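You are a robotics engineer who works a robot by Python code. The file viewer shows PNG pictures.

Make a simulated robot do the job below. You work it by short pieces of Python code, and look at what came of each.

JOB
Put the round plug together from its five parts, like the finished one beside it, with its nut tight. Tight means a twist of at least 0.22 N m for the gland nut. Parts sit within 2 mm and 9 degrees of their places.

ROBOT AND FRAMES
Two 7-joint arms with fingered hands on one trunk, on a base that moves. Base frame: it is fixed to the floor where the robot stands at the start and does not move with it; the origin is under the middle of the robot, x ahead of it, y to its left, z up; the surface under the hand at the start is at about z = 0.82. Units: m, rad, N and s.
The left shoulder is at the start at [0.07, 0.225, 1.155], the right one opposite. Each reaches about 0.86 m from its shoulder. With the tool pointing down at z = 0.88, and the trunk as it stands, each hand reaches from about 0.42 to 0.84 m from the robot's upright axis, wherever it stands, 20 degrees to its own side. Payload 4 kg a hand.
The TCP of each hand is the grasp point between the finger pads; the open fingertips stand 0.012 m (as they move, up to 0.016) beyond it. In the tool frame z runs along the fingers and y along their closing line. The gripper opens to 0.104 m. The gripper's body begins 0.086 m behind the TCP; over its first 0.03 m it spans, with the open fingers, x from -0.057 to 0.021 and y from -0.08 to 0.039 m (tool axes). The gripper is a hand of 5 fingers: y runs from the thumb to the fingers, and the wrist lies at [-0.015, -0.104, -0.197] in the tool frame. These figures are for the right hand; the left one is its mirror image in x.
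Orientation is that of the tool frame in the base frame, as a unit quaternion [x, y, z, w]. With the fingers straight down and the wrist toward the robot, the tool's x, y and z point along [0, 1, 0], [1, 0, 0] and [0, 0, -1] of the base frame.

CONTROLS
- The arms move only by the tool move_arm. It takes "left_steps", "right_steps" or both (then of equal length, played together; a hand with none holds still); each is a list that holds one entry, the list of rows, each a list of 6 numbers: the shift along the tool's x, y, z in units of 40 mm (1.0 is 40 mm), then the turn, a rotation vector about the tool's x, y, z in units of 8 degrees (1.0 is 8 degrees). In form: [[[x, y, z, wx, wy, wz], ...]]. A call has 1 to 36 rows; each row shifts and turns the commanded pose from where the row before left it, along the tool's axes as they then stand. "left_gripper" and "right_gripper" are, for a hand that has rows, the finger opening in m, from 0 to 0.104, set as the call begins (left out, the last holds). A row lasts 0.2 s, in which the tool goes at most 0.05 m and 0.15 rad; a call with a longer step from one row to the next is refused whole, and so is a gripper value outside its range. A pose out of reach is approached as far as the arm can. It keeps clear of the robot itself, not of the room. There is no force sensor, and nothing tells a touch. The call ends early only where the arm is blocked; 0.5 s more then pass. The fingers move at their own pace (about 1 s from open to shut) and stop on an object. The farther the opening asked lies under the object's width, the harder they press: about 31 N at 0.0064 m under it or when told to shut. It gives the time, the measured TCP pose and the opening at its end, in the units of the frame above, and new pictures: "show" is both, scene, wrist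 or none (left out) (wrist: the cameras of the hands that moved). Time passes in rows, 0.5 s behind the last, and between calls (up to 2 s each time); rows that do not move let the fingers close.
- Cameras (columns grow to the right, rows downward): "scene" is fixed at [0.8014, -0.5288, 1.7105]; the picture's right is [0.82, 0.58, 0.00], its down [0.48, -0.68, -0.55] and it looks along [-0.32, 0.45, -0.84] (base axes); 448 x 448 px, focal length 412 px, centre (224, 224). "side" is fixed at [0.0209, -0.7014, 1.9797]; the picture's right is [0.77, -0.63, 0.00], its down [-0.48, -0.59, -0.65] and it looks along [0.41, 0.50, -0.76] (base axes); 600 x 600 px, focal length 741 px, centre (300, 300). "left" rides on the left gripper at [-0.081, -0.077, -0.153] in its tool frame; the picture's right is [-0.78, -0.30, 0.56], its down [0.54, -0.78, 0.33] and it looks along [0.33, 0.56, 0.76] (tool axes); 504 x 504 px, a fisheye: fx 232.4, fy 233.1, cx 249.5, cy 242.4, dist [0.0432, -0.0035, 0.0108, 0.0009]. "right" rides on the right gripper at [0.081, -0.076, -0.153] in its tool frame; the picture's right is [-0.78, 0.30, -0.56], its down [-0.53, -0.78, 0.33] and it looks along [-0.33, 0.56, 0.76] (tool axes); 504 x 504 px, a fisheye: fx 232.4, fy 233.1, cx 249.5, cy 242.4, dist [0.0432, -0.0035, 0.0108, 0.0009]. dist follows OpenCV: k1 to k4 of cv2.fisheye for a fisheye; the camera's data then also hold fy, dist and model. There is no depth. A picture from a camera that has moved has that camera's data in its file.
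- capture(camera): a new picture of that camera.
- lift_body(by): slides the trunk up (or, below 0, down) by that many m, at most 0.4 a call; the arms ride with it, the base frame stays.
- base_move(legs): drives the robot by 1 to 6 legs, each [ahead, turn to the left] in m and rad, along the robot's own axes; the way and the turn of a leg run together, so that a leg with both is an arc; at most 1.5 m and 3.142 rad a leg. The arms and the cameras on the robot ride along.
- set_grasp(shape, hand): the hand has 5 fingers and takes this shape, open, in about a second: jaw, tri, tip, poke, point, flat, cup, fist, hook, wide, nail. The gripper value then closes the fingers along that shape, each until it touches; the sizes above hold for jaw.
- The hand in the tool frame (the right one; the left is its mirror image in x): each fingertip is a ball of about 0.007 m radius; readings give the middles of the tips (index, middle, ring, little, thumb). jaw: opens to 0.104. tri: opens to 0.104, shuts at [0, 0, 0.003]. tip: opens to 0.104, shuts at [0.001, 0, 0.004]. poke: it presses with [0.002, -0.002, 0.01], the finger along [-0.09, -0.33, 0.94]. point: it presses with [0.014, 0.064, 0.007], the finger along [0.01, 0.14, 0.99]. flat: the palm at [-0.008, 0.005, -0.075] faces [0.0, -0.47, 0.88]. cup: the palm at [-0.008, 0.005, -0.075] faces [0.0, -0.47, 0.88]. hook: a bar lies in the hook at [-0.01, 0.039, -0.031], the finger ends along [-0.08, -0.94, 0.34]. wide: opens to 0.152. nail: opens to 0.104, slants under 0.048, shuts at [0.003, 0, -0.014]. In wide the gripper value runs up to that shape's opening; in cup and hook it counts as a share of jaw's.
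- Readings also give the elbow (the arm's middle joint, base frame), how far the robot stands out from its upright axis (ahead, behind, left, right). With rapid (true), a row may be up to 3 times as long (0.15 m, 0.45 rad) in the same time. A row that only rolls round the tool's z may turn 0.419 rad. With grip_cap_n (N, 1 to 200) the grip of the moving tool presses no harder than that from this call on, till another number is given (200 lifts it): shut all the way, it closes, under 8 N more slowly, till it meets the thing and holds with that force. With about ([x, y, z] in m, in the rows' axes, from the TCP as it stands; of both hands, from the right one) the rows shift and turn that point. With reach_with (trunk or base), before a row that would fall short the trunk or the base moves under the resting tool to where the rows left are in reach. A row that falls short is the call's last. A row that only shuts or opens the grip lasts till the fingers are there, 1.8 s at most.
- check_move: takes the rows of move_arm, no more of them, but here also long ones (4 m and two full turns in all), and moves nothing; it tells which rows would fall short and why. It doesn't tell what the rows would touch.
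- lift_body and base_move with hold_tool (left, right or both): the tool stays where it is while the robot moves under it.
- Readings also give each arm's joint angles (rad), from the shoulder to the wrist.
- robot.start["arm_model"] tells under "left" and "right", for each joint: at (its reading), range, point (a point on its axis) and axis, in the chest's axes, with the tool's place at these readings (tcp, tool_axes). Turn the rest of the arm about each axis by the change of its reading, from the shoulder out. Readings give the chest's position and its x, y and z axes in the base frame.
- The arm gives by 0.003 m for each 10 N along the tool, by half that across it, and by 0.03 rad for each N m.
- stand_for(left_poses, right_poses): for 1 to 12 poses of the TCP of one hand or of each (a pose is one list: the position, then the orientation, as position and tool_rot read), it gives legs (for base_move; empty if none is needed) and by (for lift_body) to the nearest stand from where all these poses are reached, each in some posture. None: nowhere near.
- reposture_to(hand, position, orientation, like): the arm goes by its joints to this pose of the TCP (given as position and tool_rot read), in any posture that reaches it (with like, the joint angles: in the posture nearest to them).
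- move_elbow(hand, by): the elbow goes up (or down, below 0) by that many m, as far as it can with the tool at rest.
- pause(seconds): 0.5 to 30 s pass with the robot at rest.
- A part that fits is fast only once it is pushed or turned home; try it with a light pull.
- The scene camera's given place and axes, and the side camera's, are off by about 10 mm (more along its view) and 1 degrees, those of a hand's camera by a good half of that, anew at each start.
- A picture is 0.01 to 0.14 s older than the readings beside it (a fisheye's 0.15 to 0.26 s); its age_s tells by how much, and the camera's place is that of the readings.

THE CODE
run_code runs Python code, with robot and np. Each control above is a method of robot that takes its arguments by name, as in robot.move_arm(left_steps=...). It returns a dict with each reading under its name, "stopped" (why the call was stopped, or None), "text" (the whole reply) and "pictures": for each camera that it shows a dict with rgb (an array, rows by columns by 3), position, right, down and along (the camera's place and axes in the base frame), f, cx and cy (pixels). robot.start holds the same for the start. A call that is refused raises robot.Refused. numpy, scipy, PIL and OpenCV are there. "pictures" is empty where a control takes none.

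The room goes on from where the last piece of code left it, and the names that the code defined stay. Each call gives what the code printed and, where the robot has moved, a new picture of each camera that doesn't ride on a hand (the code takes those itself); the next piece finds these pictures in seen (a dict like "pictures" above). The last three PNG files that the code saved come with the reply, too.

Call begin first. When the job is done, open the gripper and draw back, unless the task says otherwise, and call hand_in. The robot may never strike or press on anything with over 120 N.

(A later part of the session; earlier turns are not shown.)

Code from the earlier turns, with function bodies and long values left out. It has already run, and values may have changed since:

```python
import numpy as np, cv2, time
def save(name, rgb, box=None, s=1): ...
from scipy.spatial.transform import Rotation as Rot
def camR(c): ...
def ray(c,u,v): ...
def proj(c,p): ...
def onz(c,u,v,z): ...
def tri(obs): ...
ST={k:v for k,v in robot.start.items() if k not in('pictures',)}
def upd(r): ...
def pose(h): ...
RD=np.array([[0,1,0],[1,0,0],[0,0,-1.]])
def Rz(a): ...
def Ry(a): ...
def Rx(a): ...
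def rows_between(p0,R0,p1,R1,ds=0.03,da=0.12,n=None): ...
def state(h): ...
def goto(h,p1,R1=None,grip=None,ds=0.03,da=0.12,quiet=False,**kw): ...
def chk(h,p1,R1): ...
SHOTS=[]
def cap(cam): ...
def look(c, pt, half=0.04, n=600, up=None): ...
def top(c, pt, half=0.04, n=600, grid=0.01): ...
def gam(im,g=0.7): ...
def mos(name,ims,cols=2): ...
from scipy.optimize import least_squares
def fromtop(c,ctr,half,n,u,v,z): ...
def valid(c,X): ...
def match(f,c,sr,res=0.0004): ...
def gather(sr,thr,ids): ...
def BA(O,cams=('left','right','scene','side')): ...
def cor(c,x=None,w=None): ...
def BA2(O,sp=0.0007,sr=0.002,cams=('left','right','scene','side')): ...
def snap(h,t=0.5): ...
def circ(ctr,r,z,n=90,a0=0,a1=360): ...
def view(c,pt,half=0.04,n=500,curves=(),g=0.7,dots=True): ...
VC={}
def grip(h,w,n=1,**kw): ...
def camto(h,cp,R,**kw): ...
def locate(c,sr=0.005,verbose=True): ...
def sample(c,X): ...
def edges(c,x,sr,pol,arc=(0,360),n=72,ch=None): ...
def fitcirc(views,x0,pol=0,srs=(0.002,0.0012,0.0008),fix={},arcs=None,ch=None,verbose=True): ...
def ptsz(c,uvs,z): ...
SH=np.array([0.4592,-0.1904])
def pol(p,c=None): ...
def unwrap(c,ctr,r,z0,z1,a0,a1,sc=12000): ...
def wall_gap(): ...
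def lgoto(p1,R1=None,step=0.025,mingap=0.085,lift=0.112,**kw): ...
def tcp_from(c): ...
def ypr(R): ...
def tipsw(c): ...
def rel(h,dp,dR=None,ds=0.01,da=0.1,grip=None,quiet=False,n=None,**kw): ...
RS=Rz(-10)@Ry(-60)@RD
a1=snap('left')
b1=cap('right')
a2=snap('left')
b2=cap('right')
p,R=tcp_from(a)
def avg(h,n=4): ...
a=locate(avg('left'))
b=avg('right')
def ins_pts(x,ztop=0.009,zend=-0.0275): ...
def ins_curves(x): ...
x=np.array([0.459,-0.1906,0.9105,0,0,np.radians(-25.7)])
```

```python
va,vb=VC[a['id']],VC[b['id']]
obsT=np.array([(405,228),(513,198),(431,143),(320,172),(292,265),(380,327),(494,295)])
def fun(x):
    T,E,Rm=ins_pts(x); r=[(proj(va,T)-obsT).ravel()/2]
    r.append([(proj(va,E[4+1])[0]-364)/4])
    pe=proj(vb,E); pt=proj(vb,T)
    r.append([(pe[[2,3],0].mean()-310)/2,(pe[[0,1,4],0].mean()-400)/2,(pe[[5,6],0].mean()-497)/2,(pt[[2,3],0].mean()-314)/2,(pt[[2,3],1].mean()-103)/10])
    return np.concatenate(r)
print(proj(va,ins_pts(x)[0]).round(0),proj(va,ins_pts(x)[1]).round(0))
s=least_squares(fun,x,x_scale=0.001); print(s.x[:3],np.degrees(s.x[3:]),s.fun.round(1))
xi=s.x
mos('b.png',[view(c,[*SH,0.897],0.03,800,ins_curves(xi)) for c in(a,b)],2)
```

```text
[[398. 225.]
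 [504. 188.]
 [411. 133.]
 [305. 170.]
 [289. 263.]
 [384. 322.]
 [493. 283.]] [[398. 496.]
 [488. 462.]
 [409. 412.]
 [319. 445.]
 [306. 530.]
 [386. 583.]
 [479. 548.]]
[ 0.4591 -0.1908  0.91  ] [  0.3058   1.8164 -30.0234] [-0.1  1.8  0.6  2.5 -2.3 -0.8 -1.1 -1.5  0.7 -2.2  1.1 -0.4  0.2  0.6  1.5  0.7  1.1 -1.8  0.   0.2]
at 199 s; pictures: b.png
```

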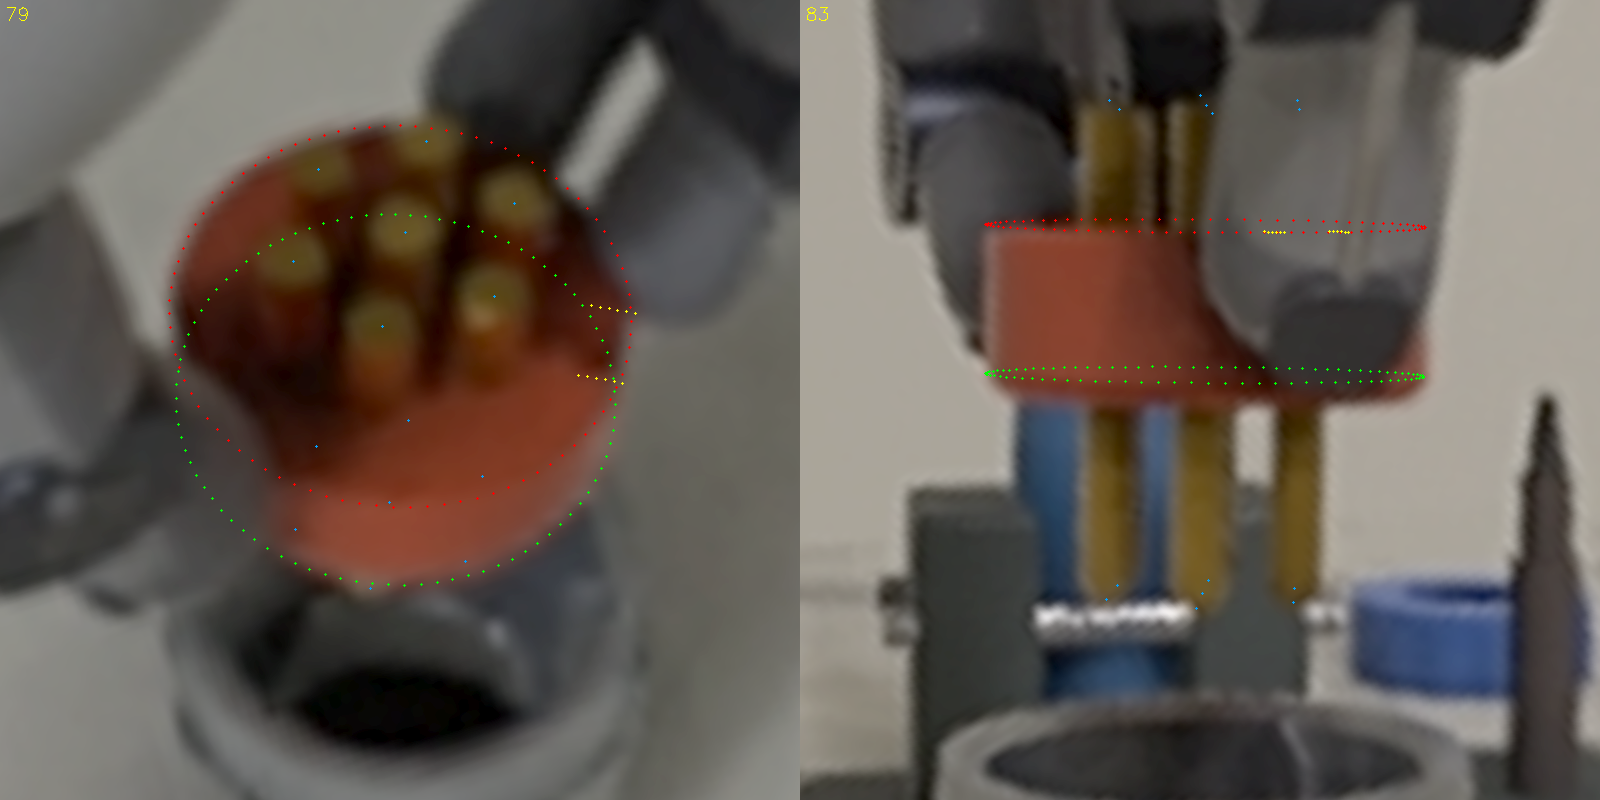

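```python
rel('left',[0.0004,0,0],Rz(4.3)@Ry(-1.8)@Rx(-0.3),n=2,quiet=True)
rel('left',[0,0,-0.022],ds=0.006)
upd(robot.pause(seconds=0.5))
a=locate(avg('left',3)); b=avg('right',3); p,R=tcp_from(a); print(p,ypr(R))
x=np.array([0.4592,-0.1904,0.888,0,0,np.radians(-25.7)])
mos('b.png',[view(c,[*SH,0.875],0.03,800,ins_curves(x)+[circ(SH,0.02,0.8705)]) for c in(a,b)],2)
```

```text
left p [ 0.4609 -0.1916  0.8975] ypr [24.5 -0.4 -0.4] w 0.0258 q [1.257, -0.358, -1.655, 1.253, 0.696, -1.803, 2.011] elb [0.355, 0.0894, 1.1185] t 200.8
loc 86 7 [-0.6 -0.7 -0.1 -0.4 -0.1 -0.3] res 0.28
[ 0.4612 -0.1902  0.899 ] [24.53 -0.38 -0.4 ]
at 201 s; pictures: scene, side, b.png
```

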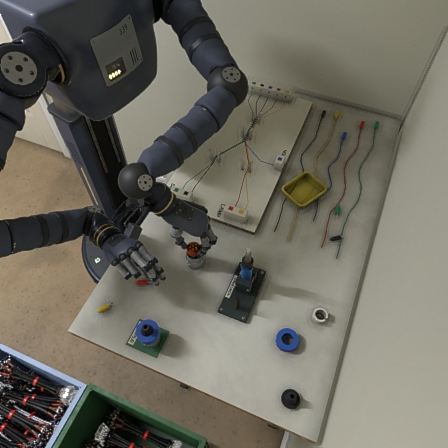

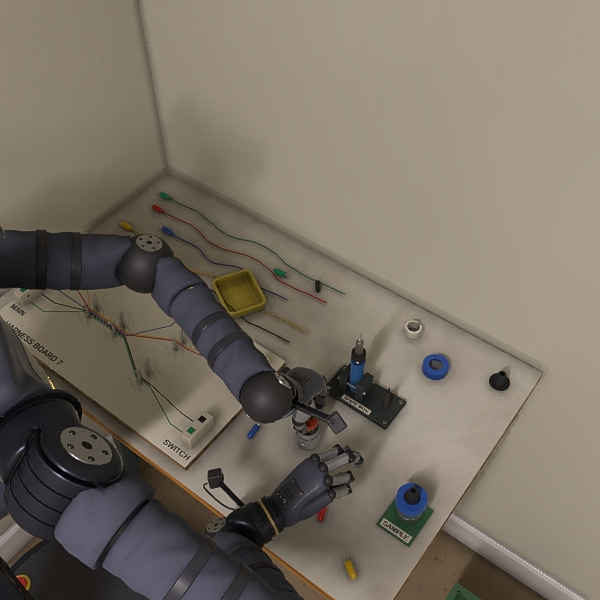

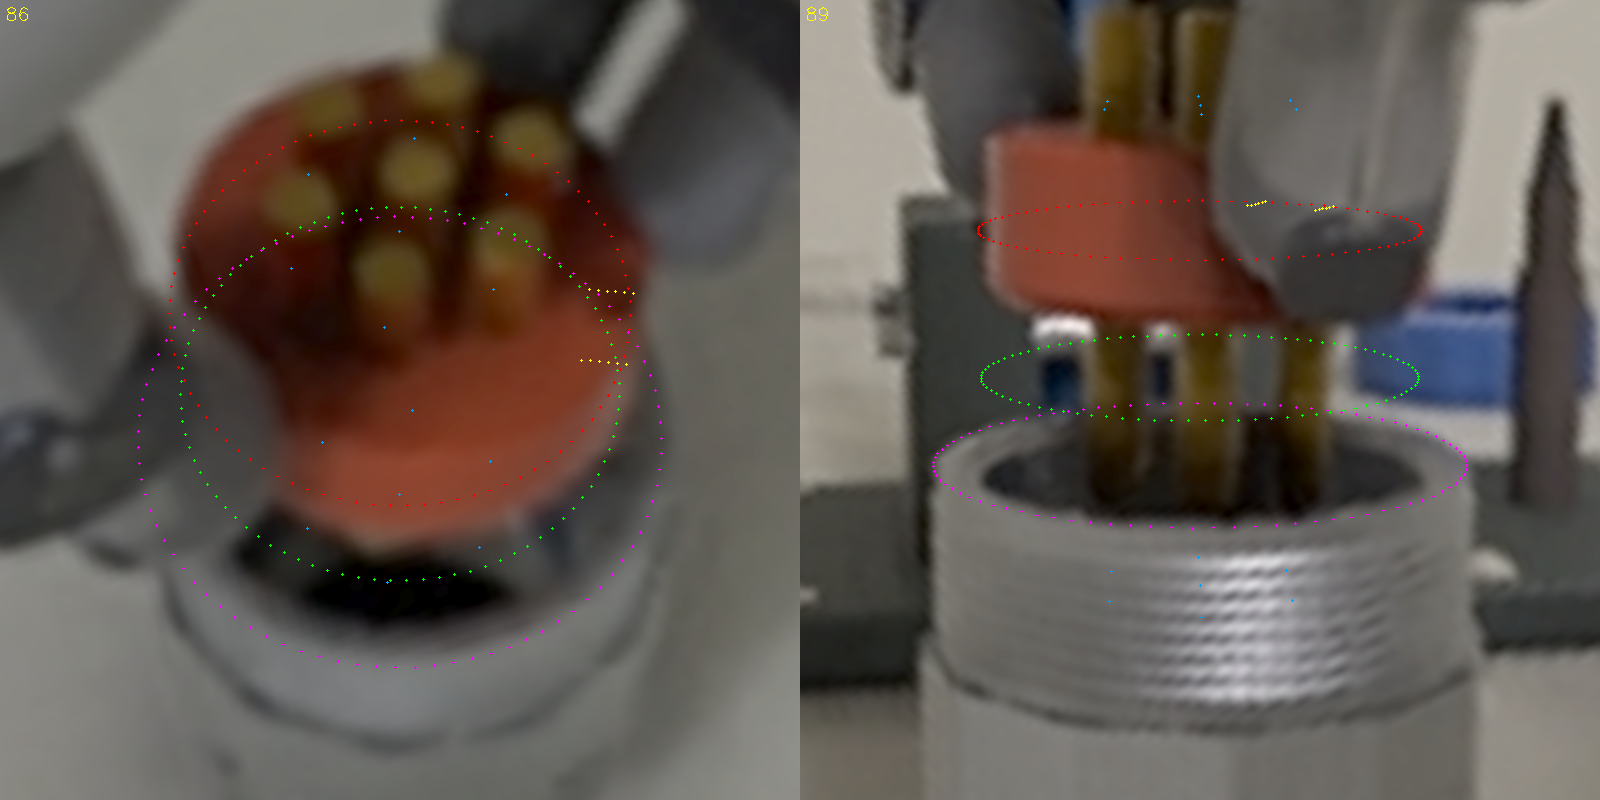

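```python
state('left')
p0,R0=pose('left')
print(chk('left',p0+[0,0,-0.015],Rz(4)@Ry(-1.5)@R0))
print(robot.stand_for(left_poses=[list(p0+[0,0,-0.02])+list(Rot.from_matrix(Rz(4)@Ry(-1.5)@R0).as_quat())])['text'])
```

```text
left p [ 0.4609 -0.1916  0.8976] ypr [24.7 -0.3 -0.3] w 0.0258 q [1.257, -0.358, -1.653, 1.253, 0.696, -1.803, 2.011] elb [0.355, 0.0894, 1.1185] t 201.3
left hand would fall short: row 1 (row 1: the arm would meet the robot's body; short by 0.015 m and 0.07 rad; no clear posture reaches the last pose from here; it does with the tool turned by [-0.122, 0.227, 0.0] rad about the base axes; with reach_with the robot looks for a place from which the rows are in reach)
left fingertips at the last pose, as now bent (base frame): [[0.482, -0.188, 0.88], [0.473, -0.172, 0.881], [0.441, -0.17, 0.945], [0.434, -0.16, 0.95], [0.44, -0.2, 0.88]]
legs: [[0.0, -1.571], [0.075, 0.0], [0.0, 1.571]]
by: 0.0
at 201 s; pictures: scene, side
```

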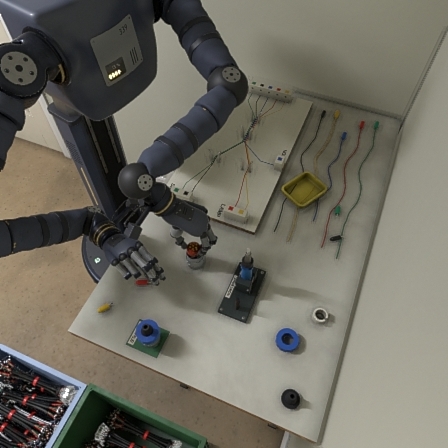

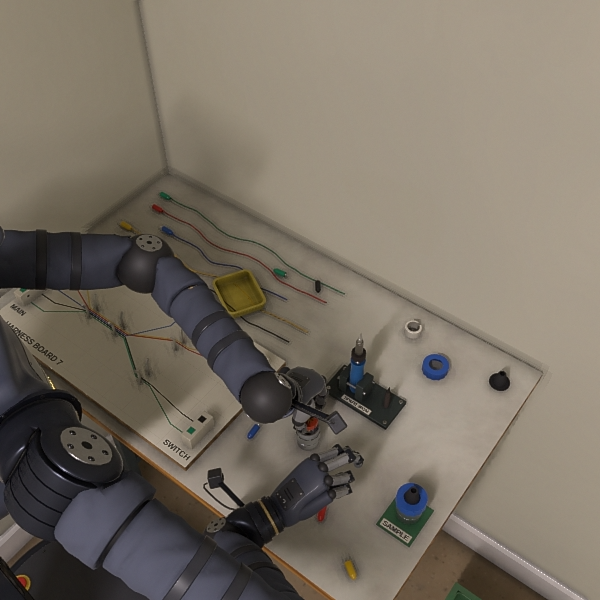

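```python
r=rel('left',[0,0,0.025],ds=0.008); print(r['text'][-400:])
r=upd(robot.base_move(legs=[[0,-0.17]],hold_tool='both')); print(r['text'])
p0,R0=pose('left')
print(chk('left',[0.4605,-0.19,0.878],Rz(29)@Ry(-2)@RD))
```

```text
left p [ 0.4598 -0.1893  0.9254] ypr [24.7 -0.3 -0.3] w 0.0258 q [1.293, -0.353, -1.607, 1.285, 0.714, -1.848, 1.997] elb [0.3617, 0.0939, 1.1318] t 202.5
.792, 1.154, -1.953, 2.135, -1.129, -1.648, 2.183]
right_elbow: [0.1721, -0.5158, 1.1048]
left joints allow a turn about the tool's z of: [2.967, 0.0]
trunk travel left (down, up): [-0.71, 0.23]
robot x, y, heading: [0.0009, -0.0024, 0.002]
stands out: [0.513, 0.27, 0.308, 0.592]
chest position: [0.0004, -0.0017, 1.2151]
chest axes: [[1.0, 0.0, -0.0001], [0.0, 1.0, 0.0003], [0.0001, -0.0003, 1.0]]
t: 204.8
left_position: [0.4595, -0.1893, 0.9252]
left_tool_rot: [0.539, 0.842, 0.001, 0.004]
left_gripper_width: 0.0258
left_shape: tri
left_fingertips: [[-0.0094, 0.0188, 0.005], [0.0091, 0.0187, 0.0035], [0.0251, -0.0054, -0.0627], [0.0373, -0.0068, -0.0672], [-0.0003, -0.023, 0.0028]]
left_joint angles: [1.286, -0.148, -1.571, 1.457, 0.73, -1.941, 2.098]
left_elbow: [0.3985, 0.089, 1.124]
right_position: [0.4441, -0.3053, 0.9034]
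right_tool_rot: [0.664, 0.555, 0.323, 0.384]
right_gripper_width: 0.0314
right_shape: tri
right_fingertips: [[0.0087, 0.0222, 0.0043], [-0.0086, 0.0216, 0.0046], [-0.0256, -0.0071, -0.0551], [-0.0364, -0.008, -0.0613], [0.0005, -0.023, 0.003]]
right_joint angles: [0.869, 0.997, -1.925, 2.068, -1.094, -1.508, 2.128]
right_elbow: [0.129, -0.5223, 1.0841]
trunk travel left (down, up): [-0.71, 0.23]
robot x, y, heading: [0.0012, -0.0009, -0.172]
stands out: [0.533, 0.27, 0.308, 0.565]
chest position: [0.0004, -0.0017, 1.2146]
chest axes: [[0.9853, -0.171, -0.0002], [0.171, 0.9853, 0.0002], [0.0001, -0.0002, 1.0]]
every row is in reach
left fingertips at the last pose, as now bent (base frame): [[0.482, -0.189, 0.873], [0.473, -0.173, 0.874], [0.442, -0.172, 0.939], [0.435, -0.162, 0.944], [0.441, -0.201, 0.873]]
at 205 s; pictures: scene, side
```

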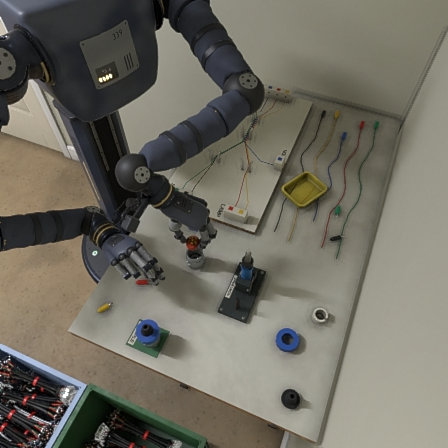

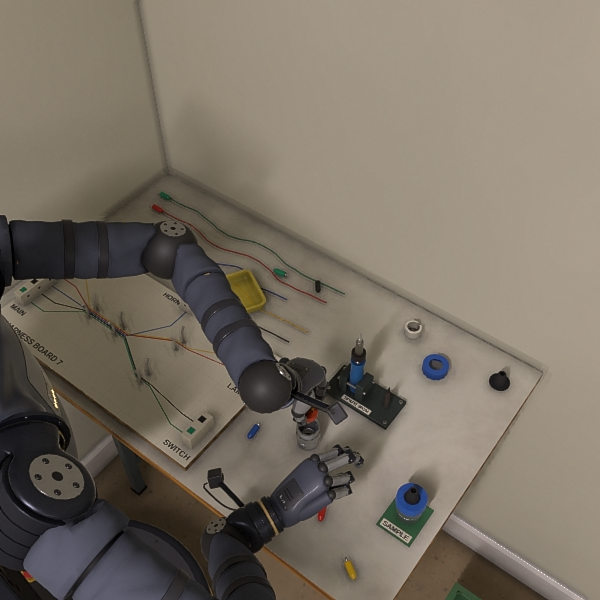

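```python
r=upd(robot.lift_body(by=0.05,hold_tool='both'))
RT=Rz(4.3)@Ry(-1.8)@Rx(-0.3)@tcp_from(SHOTS[79])[1]
def short(r):
    for l in r['text'].split('\n'):
        if 'short' in l or 'stopped' in l: print('!!',l)
_upd=upd
def upd(r):
    _upd(r); short(r); return r
goto('left',[0.4605,-0.1897,0.915],RT,ds=0.008,da=0.04)
rel('left',[0,0,-0.022],ds=0.006)
upd(robot.pause(seconds=0.5))
a=locate(avg('left',3)); b=avg('right',3); p,R=tcp_from(a); print(p,ypr(R),ypr(RT))
x=np.array([0.4592,-0.1904,0.889,0,0,np.radians(-25.7)])
mos('b.png',[view(c,[*SH,0.875],0.03,800,ins_curves(x)+[circ(SH,0.02,0.8705)]) for c in(a,b)],2)
```

```text
err mm [ 1.2 -1.6 -0.3] deg [-0.1  -0.15 -0.19]
left p [ 0.4617 -0.1913  0.9147] ypr [28.1 -1.6 -1.7] w 0.0258 q [1.194, -0.175, -1.653, 1.363, 0.649, -1.869, 2.178] elb [0.3859, 0.0799, 1.1437] t 207.0
left p [ 0.4619 -0.1902  0.8937] ypr [28.  -1.7 -1.7] w 0.0258 q [1.159, -0.176, -1.677, 1.332, 0.621, -1.833, 2.182] elb [0.3819, 0.0846, 1.1317] t 208.3
loc 92 6 [-0.8  0.3 -0.6  0.1  1.9 -0.4] res 0.18
[ 0.4616 -0.1906  0.8943] [28.04 -1.59 -1.68] [28.3  -1.49 -1.58]
at 209 s; pictures: scene, side, b.png
```

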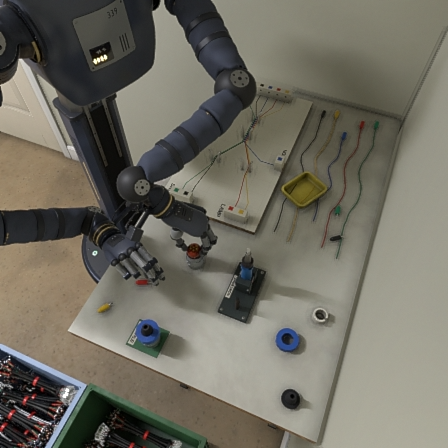

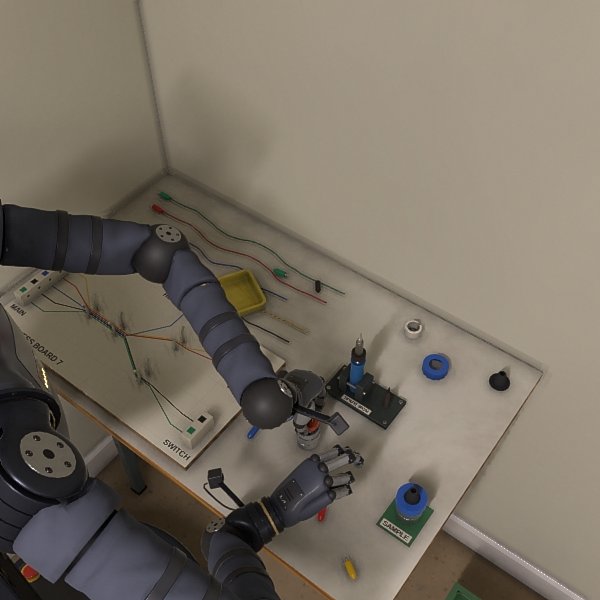

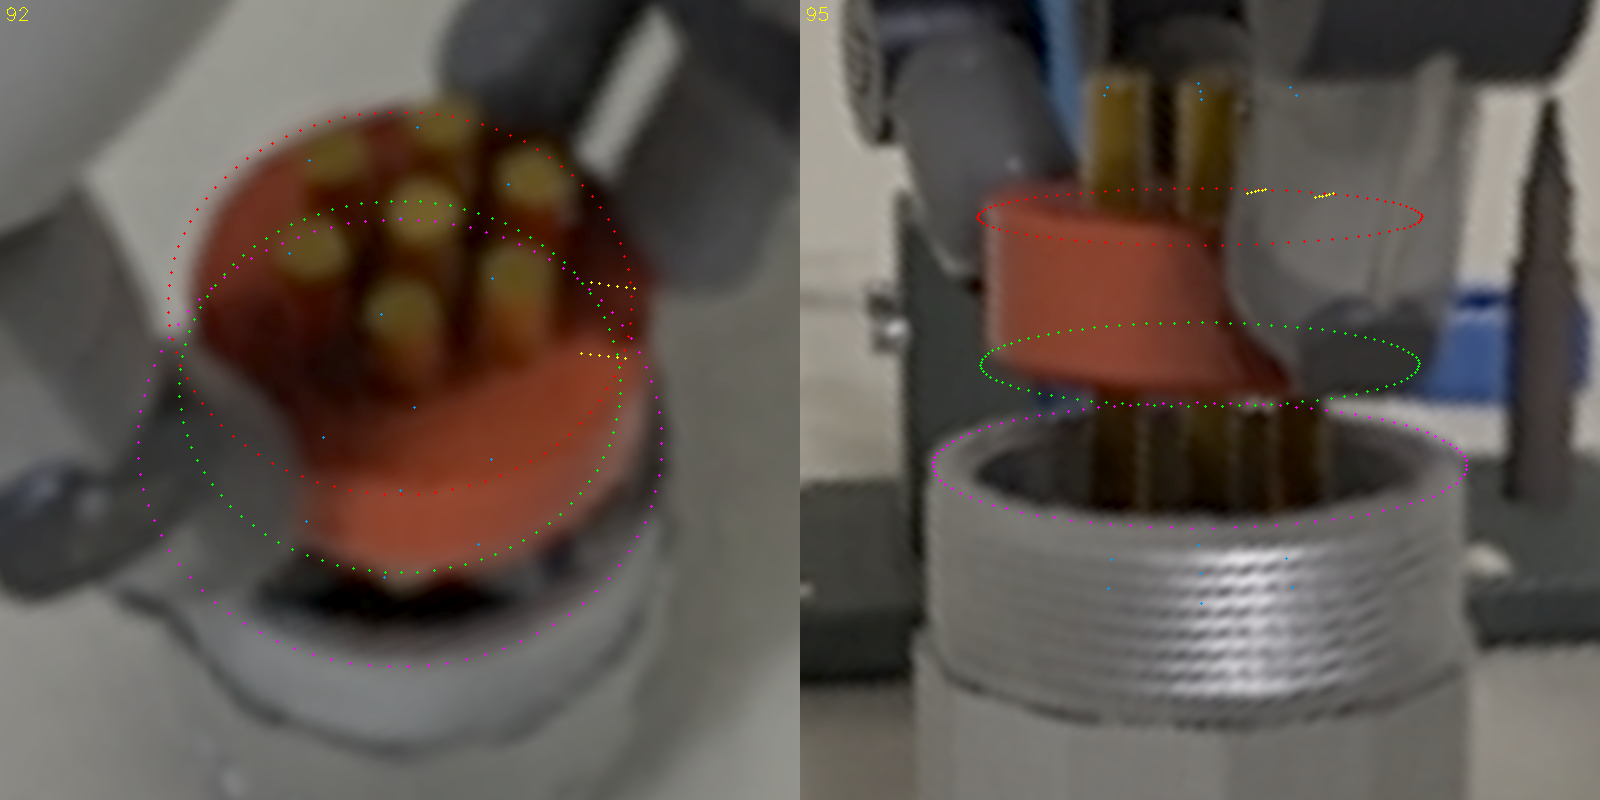

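```python
rel('left',[-0.0009,0.001,-0.005],ds=0.002)
upd(robot.pause(seconds=0.5))
a=locate(avg('left',3)); b=avg('right',3); p,R=tcp_from(a); print(p,ypr(R),ypr(RT))
x=np.array([0.4592,-0.1904,0.8855,0,0,np.radians(-25.7)])
mos('b.png',[view(c,[*SH,0.872],0.03,800,ins_curves(x)[:1]+[circ(SH,0.02,0.8705),circ(SH,0.0205,0.856,a0=150,a1=360)]) for c in(a,b)],2)
```

```text
left p [ 0.4606 -0.1883  0.8891] ypr [27.9 -1.6 -1.7] w 0.0258 q [1.15, -0.176, -1.681, 1.326, 0.614, -1.826, 2.183] elb [0.3806, 0.0853, 1.1313] t 209.7
loc 98 7 [-0.8 -0.5 -0.3 -0.1  0.4  0.6] res 0.29
[ 0.4615 -0.1897  0.8896] [28.   -1.51 -1.66] [28.3  -1.49 -1.58]
at 210 s; pictures: scene, side, b.png
```

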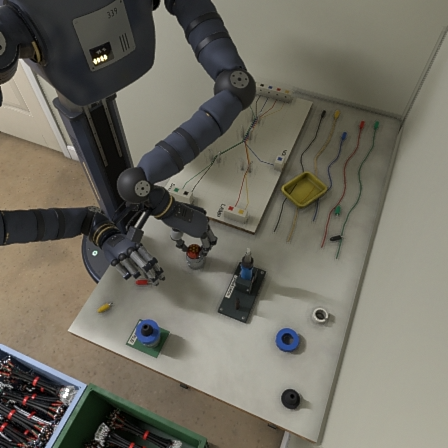

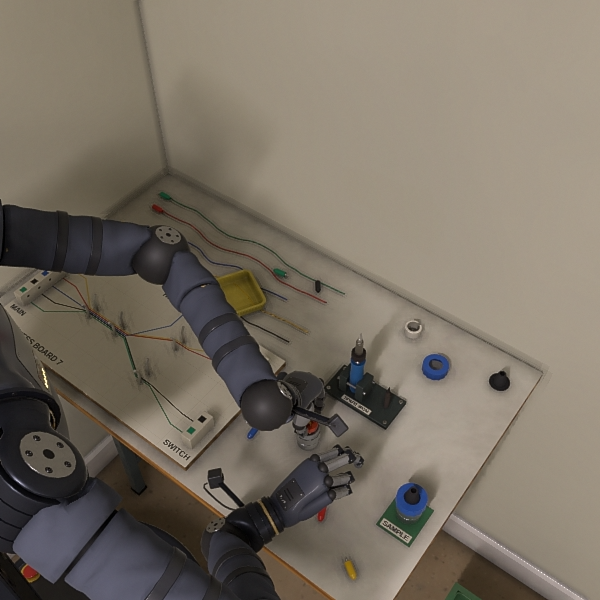

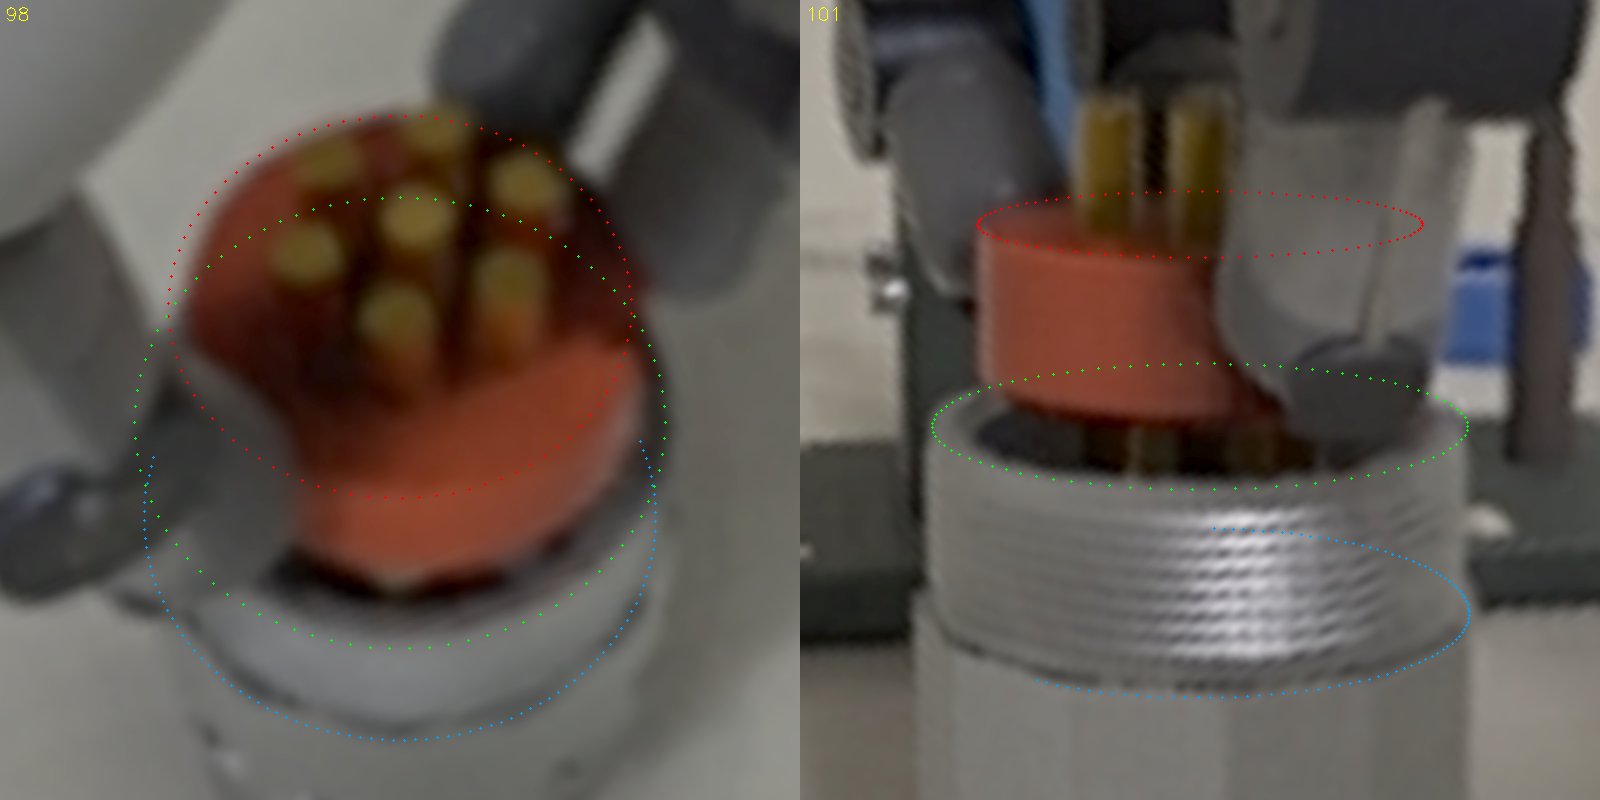

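```python
rel('left',[-0.0004,0.0001,-0.001],quiet=True)
rel('left',[0,0,-0.003],ds=0.001)
upd(robot.pause(seconds=0.5))
a=locate(avg('left',3)); b=avg('right',3); p,R=tcp_from(a); print(p,ypr(R),ST['left_fingertips'])
x=np.array([0.4592,-0.1904,0.8815,0,0,np.radians(-25.7)])
mos('b.png',[view(c,[*SH,0.872],0.03,800,ins_curves(x)[:1]+[circ(SH,0.02,0.8705)]) for c in(a,b)],2)
```

```text
left p [ 0.4591 -0.1896  0.8854] ypr [27.9 -1.6 -1.7] w 0.0258 q [1.143, -0.176, -1.686, 1.323, 0.609, -1.822, 2.187] elb [0.3811, 0.0835, 1.1283] t 212.0
loc 104 6 [-0.2 -0.4 -0.1  0.  -0.  -0.7] res 0.23
[ 0.4604 -0.1893  0.8855] [27.97 -1.56 -1.7 ] [[-0.0094, 0.0188, 0.005], [0.0091, 0.0187, 0.0035], [0.0251, -0.0054, -0.0627], [0.0373, -0.0068, -0.0672], [-0.0003, -0.023, 0.0028]]
at 212 s; pictures: scene, side, b.png
```

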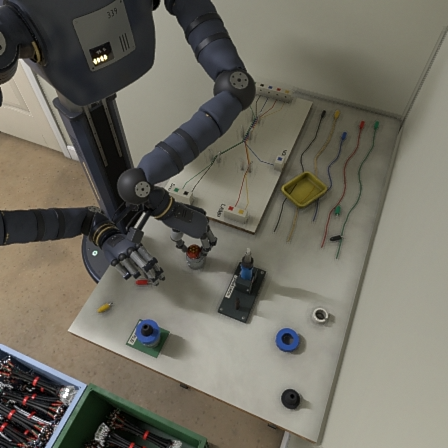

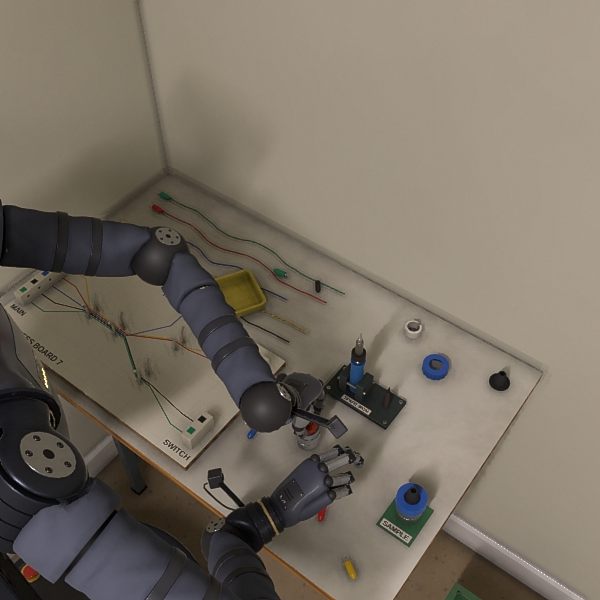

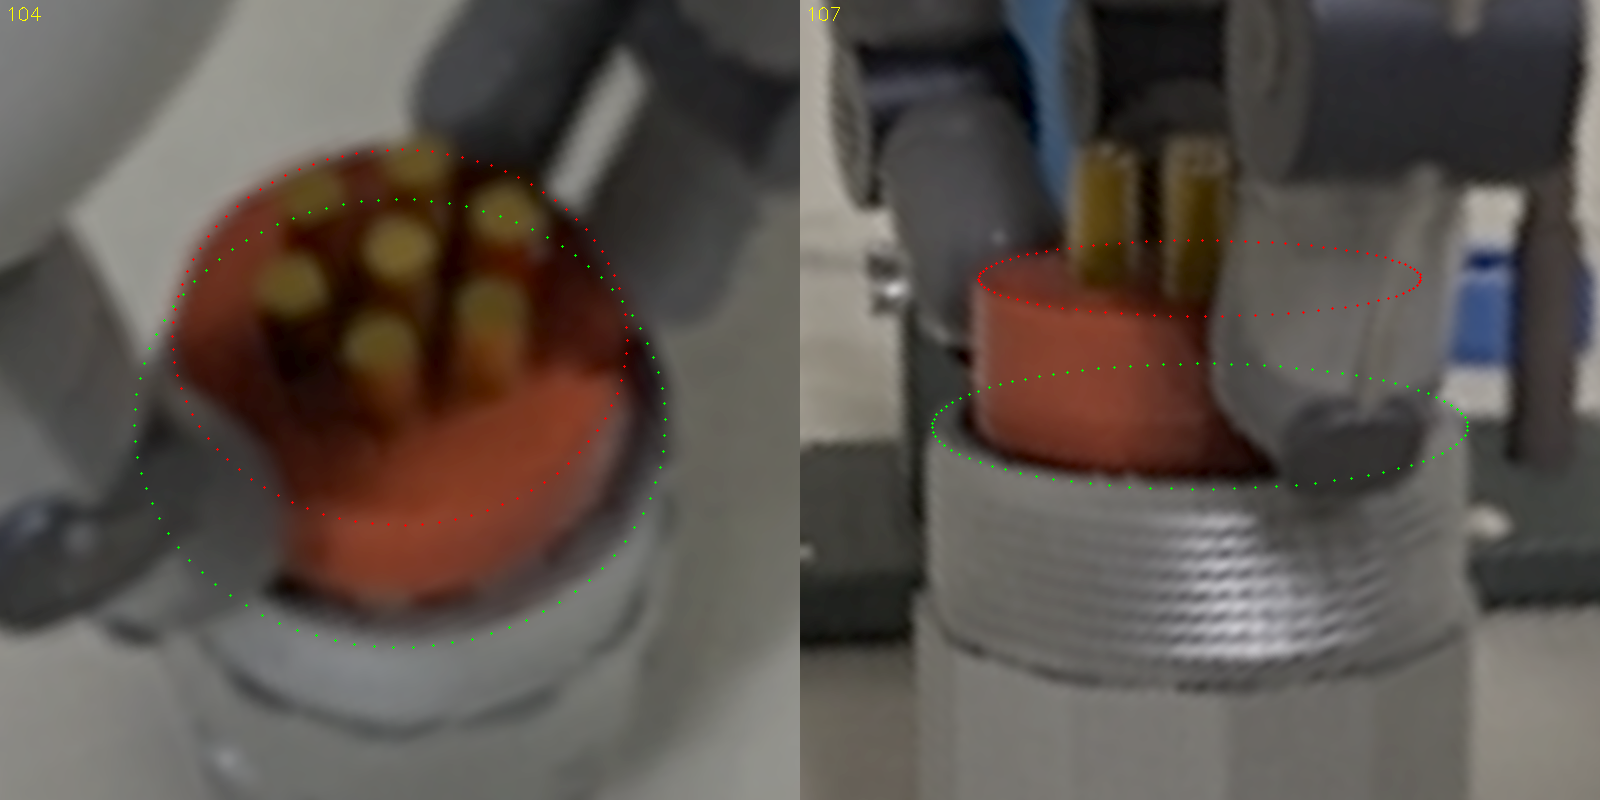

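```python
rel('left',[0.0004,-0.0002,-0.0007],quiet=True)
grip('left',0.0,n=2,grip_cap_n=2)
grip('left',0.040)
upd(robot.pause(seconds=0.5))
a=locate(avg('left',3)); b=avg('right',3); p,R=tcp_from(a); print(p,ypr(R),ST['left_fingertips'])
mos('b.png',[view(c,[*SH,0.872],0.03,800,[circ(SH,0.02,0.8705)]) for c in(a,b)],2)
```

```text
loc 110 6 [-0.2 -0.4 -0.   0.1 -0.2 -0.9] res 0.2
[ 0.4609 -0.1897  0.8852] [27.96 -1.58 -1.7 ] [[-0.009, 0.0266, 0.0042], [0.0093, 0.027, 0.0042], [0.0248, -0.0071, -0.0558], [0.036, -0.0082, -0.0626], [0.0004, -0.0277, 0.0023]]
at 216 s; pictures: scene, side, b.png
```

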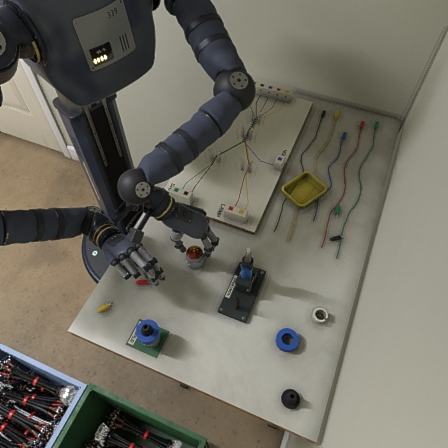

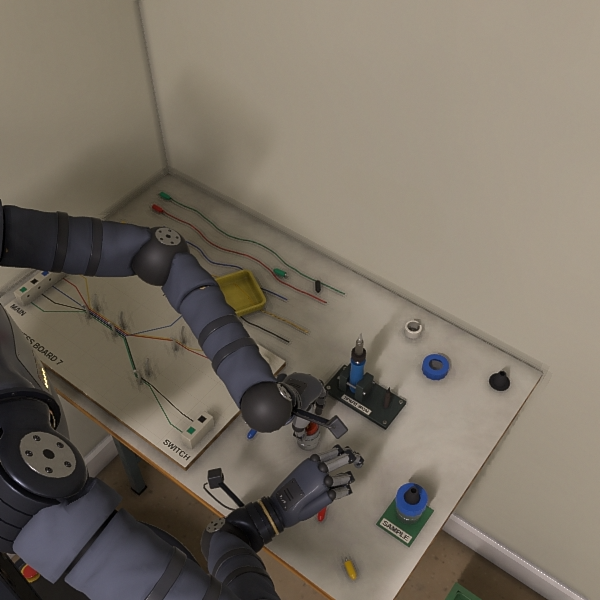

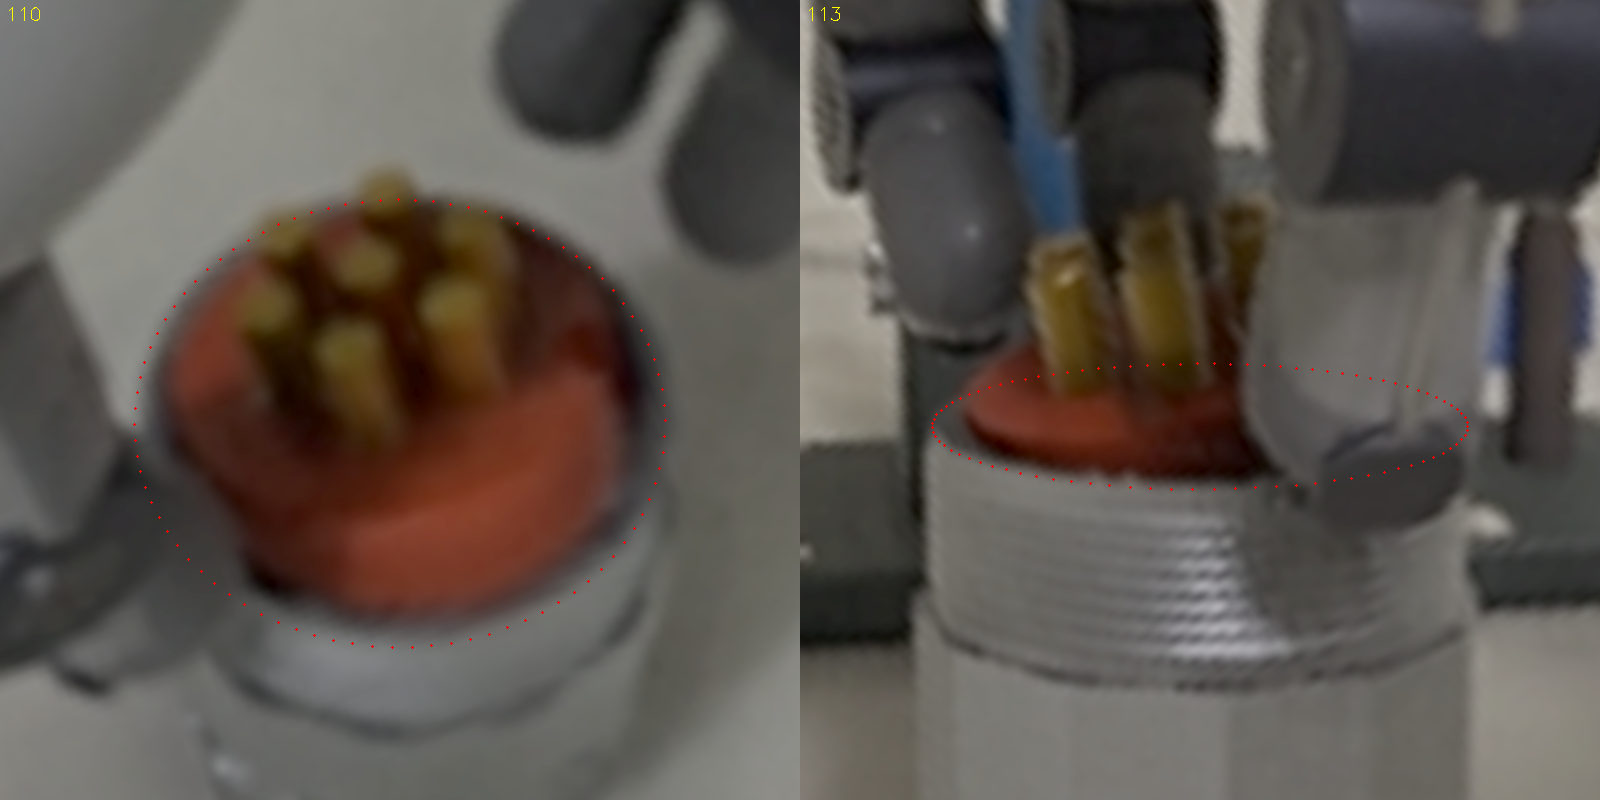

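```python
grip('left',0.05)
rel('left',[0,0,0.03],ds=0.01,quiet=True)
upd(robot.pause(seconds=0.5)); b=avg('right',3)
R=Rz(-10)@RD
goto('left',[0.47,-0.12,0.93],R,quiet=True)
camto('left',[0.462,-0.19,1.035],R,ds=0.015)
upd(robot.pause(seconds=0.5)); a=locate(avg('left',3))
mos('b.png',[view(c,[*SH,0.872],0.03,800,[circ(SH,0.02,0.8705)]) for c in(a,b)],2)
```

```text
err mm [-1.2 -0.6 -0.7] deg [0.1  0.24 0.34]
left p [ 0.5509 -0.1249  0.8811] ypr [-9.7  0.2  0.1] w 0.0472 q [1.276, 0.211, -1.763, 1.515, 0.62, -1.246, 1.571] elb [0.4233, 0.2065, 1.1656] t 221.3
loc 119 10 [-0.7 -1.   0.5 -0.5  0.4 -0.2] res 0.19
at 222 s; pictures: scene, side, b.png
```

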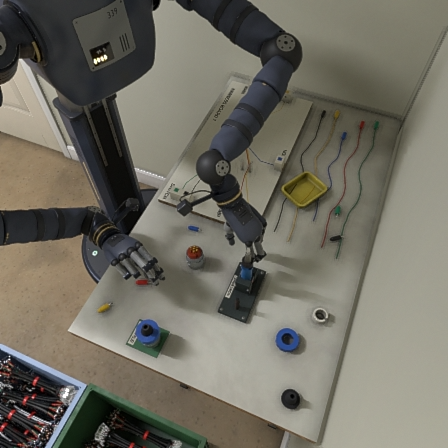

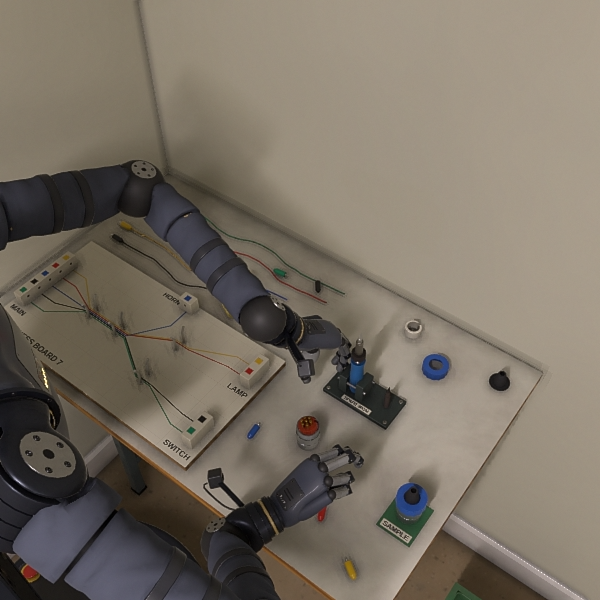

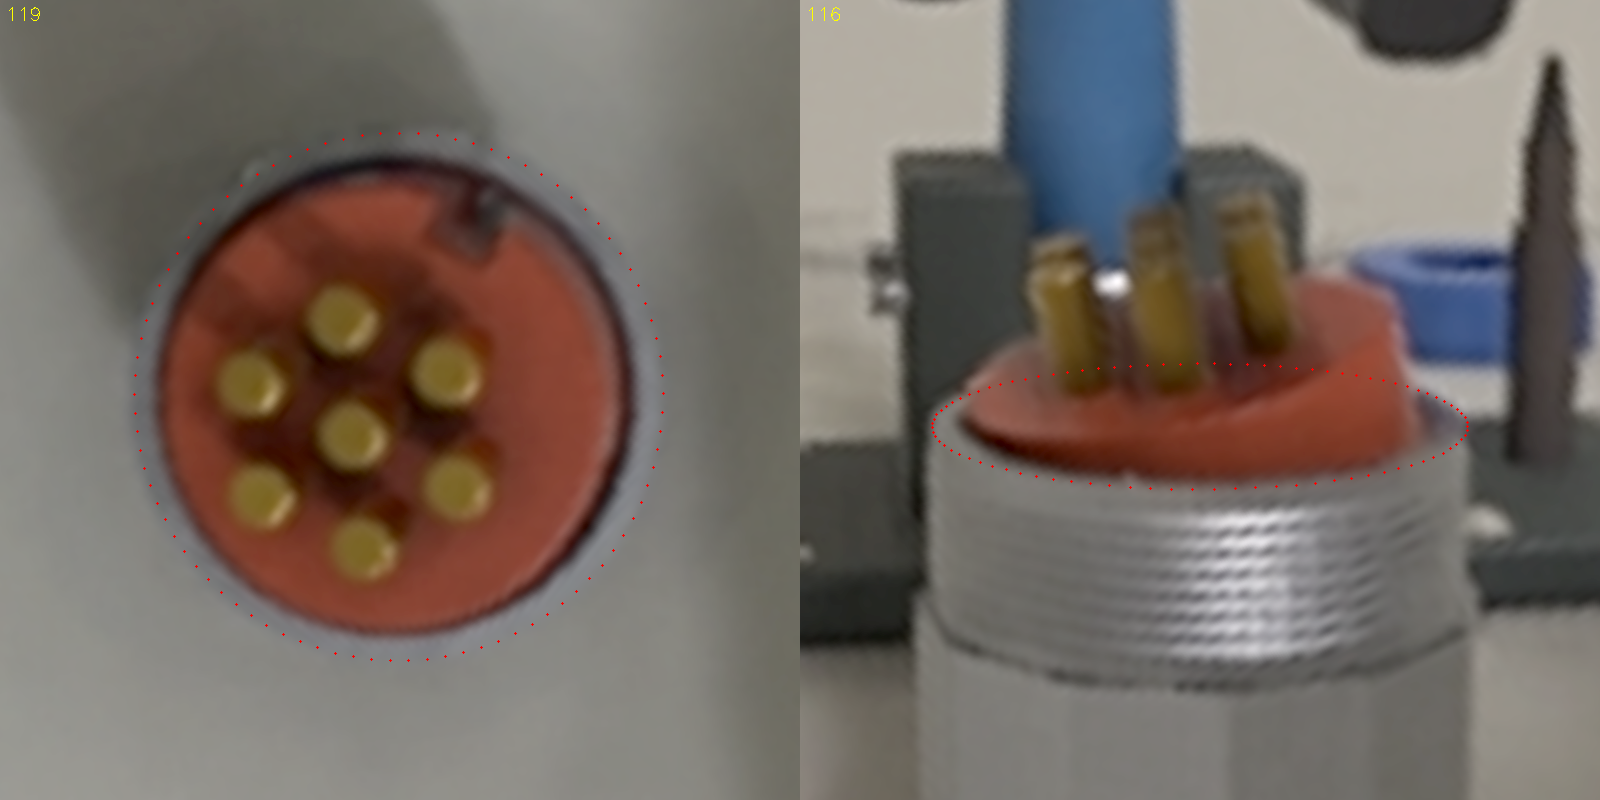

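```python
goto('left',[0.50,-0.115,0.91],R,ds=0.015,quiet=True)
goto('left',[0.46,-0.13,0.96],Rz(-45)@RD,ds=0.015)
upd(robot.set_grasp(shape='poke',hand='left')); print(ST['left_fingertips'],ST['left_gripper_width'])
PK=np.array([-0.002,-0.002,0.01]); R=Rz(-45)@RD
tgt=np.array([*(SH+0.0158*np.array([np.cos(np.radians(-56)),np.sin(np.radians(-56))])),0.881])
goto('left',tgt+[0,0,0.04]-R@PK,R,ds=0.015,quiet=True)
goto('left',tgt+[0,0,0.008]-R@PK,R,ds=0.01)
upd(robot.pause(seconds=0.5))
a=locate(avg('left',2)); b=avg('right',2); p,R=tcp_from(a); print(p,ypr(R),ST['left_fingertips'],tipsw(a)[0],tgt)
mos('b.png',[view(c,[*SH,0.88],0.035,800,[circ(SH,0.02,0.8705),tipsw(a),tgt]) for c in(a,b)],2)
```

```text
err mm [ 0.1  0.3 -0.8] deg [ 0.3  -0.12 -0.44]
left p [ 0.4601 -0.1297  0.9592] ypr [-45.4   0.1   0.3] w 0.0496 q [1.438, 0.367, -1.773, 1.911, 0.77, -1.063, 1.166] elb [0.4327, 0.2536, 1.2177] t 224.7
[[-0.0021, 0.006, 0.005], [0.0087, -0.0031, -0.0416], [0.0254, -0.007, -0.0498], [0.0394, -0.0087, -0.0553], [-0.011, 0.0026, -0.0406]] 0.0
err mm [1.1 1.9 0.6] deg [-0.32 -0.13  0.03]
left p [ 0.472  -0.2016  0.8996] ypr [-45.   -0.3  -0.1] w 0.0 q [1.339, 0.138, -1.822, 1.607, 0.698, -0.97, 1.192] elb [0.4259, 0.1809, 1.1841] t 229.1
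loc 121 9 [ 0.   0.   0.1 -2.1 -0.8 -0. ] res 0.25
[ 0.4698 -0.2032  0.9003] [-44.96   0.02  -0.04] [[-0.0015, 0.001, 0.0024], [0.0096, -0.0031, -0.0463], [0.0248, -0.0066, -0.0534], [0.0372, -0.0084, -0.0611], [-0.0057, -0.0028, -0.0413]] [ 0.4694 -0.205   0.8979] [ 0.468  -0.2035  0.881 ]
at 230 s; pictures: scene, side, b.png
```

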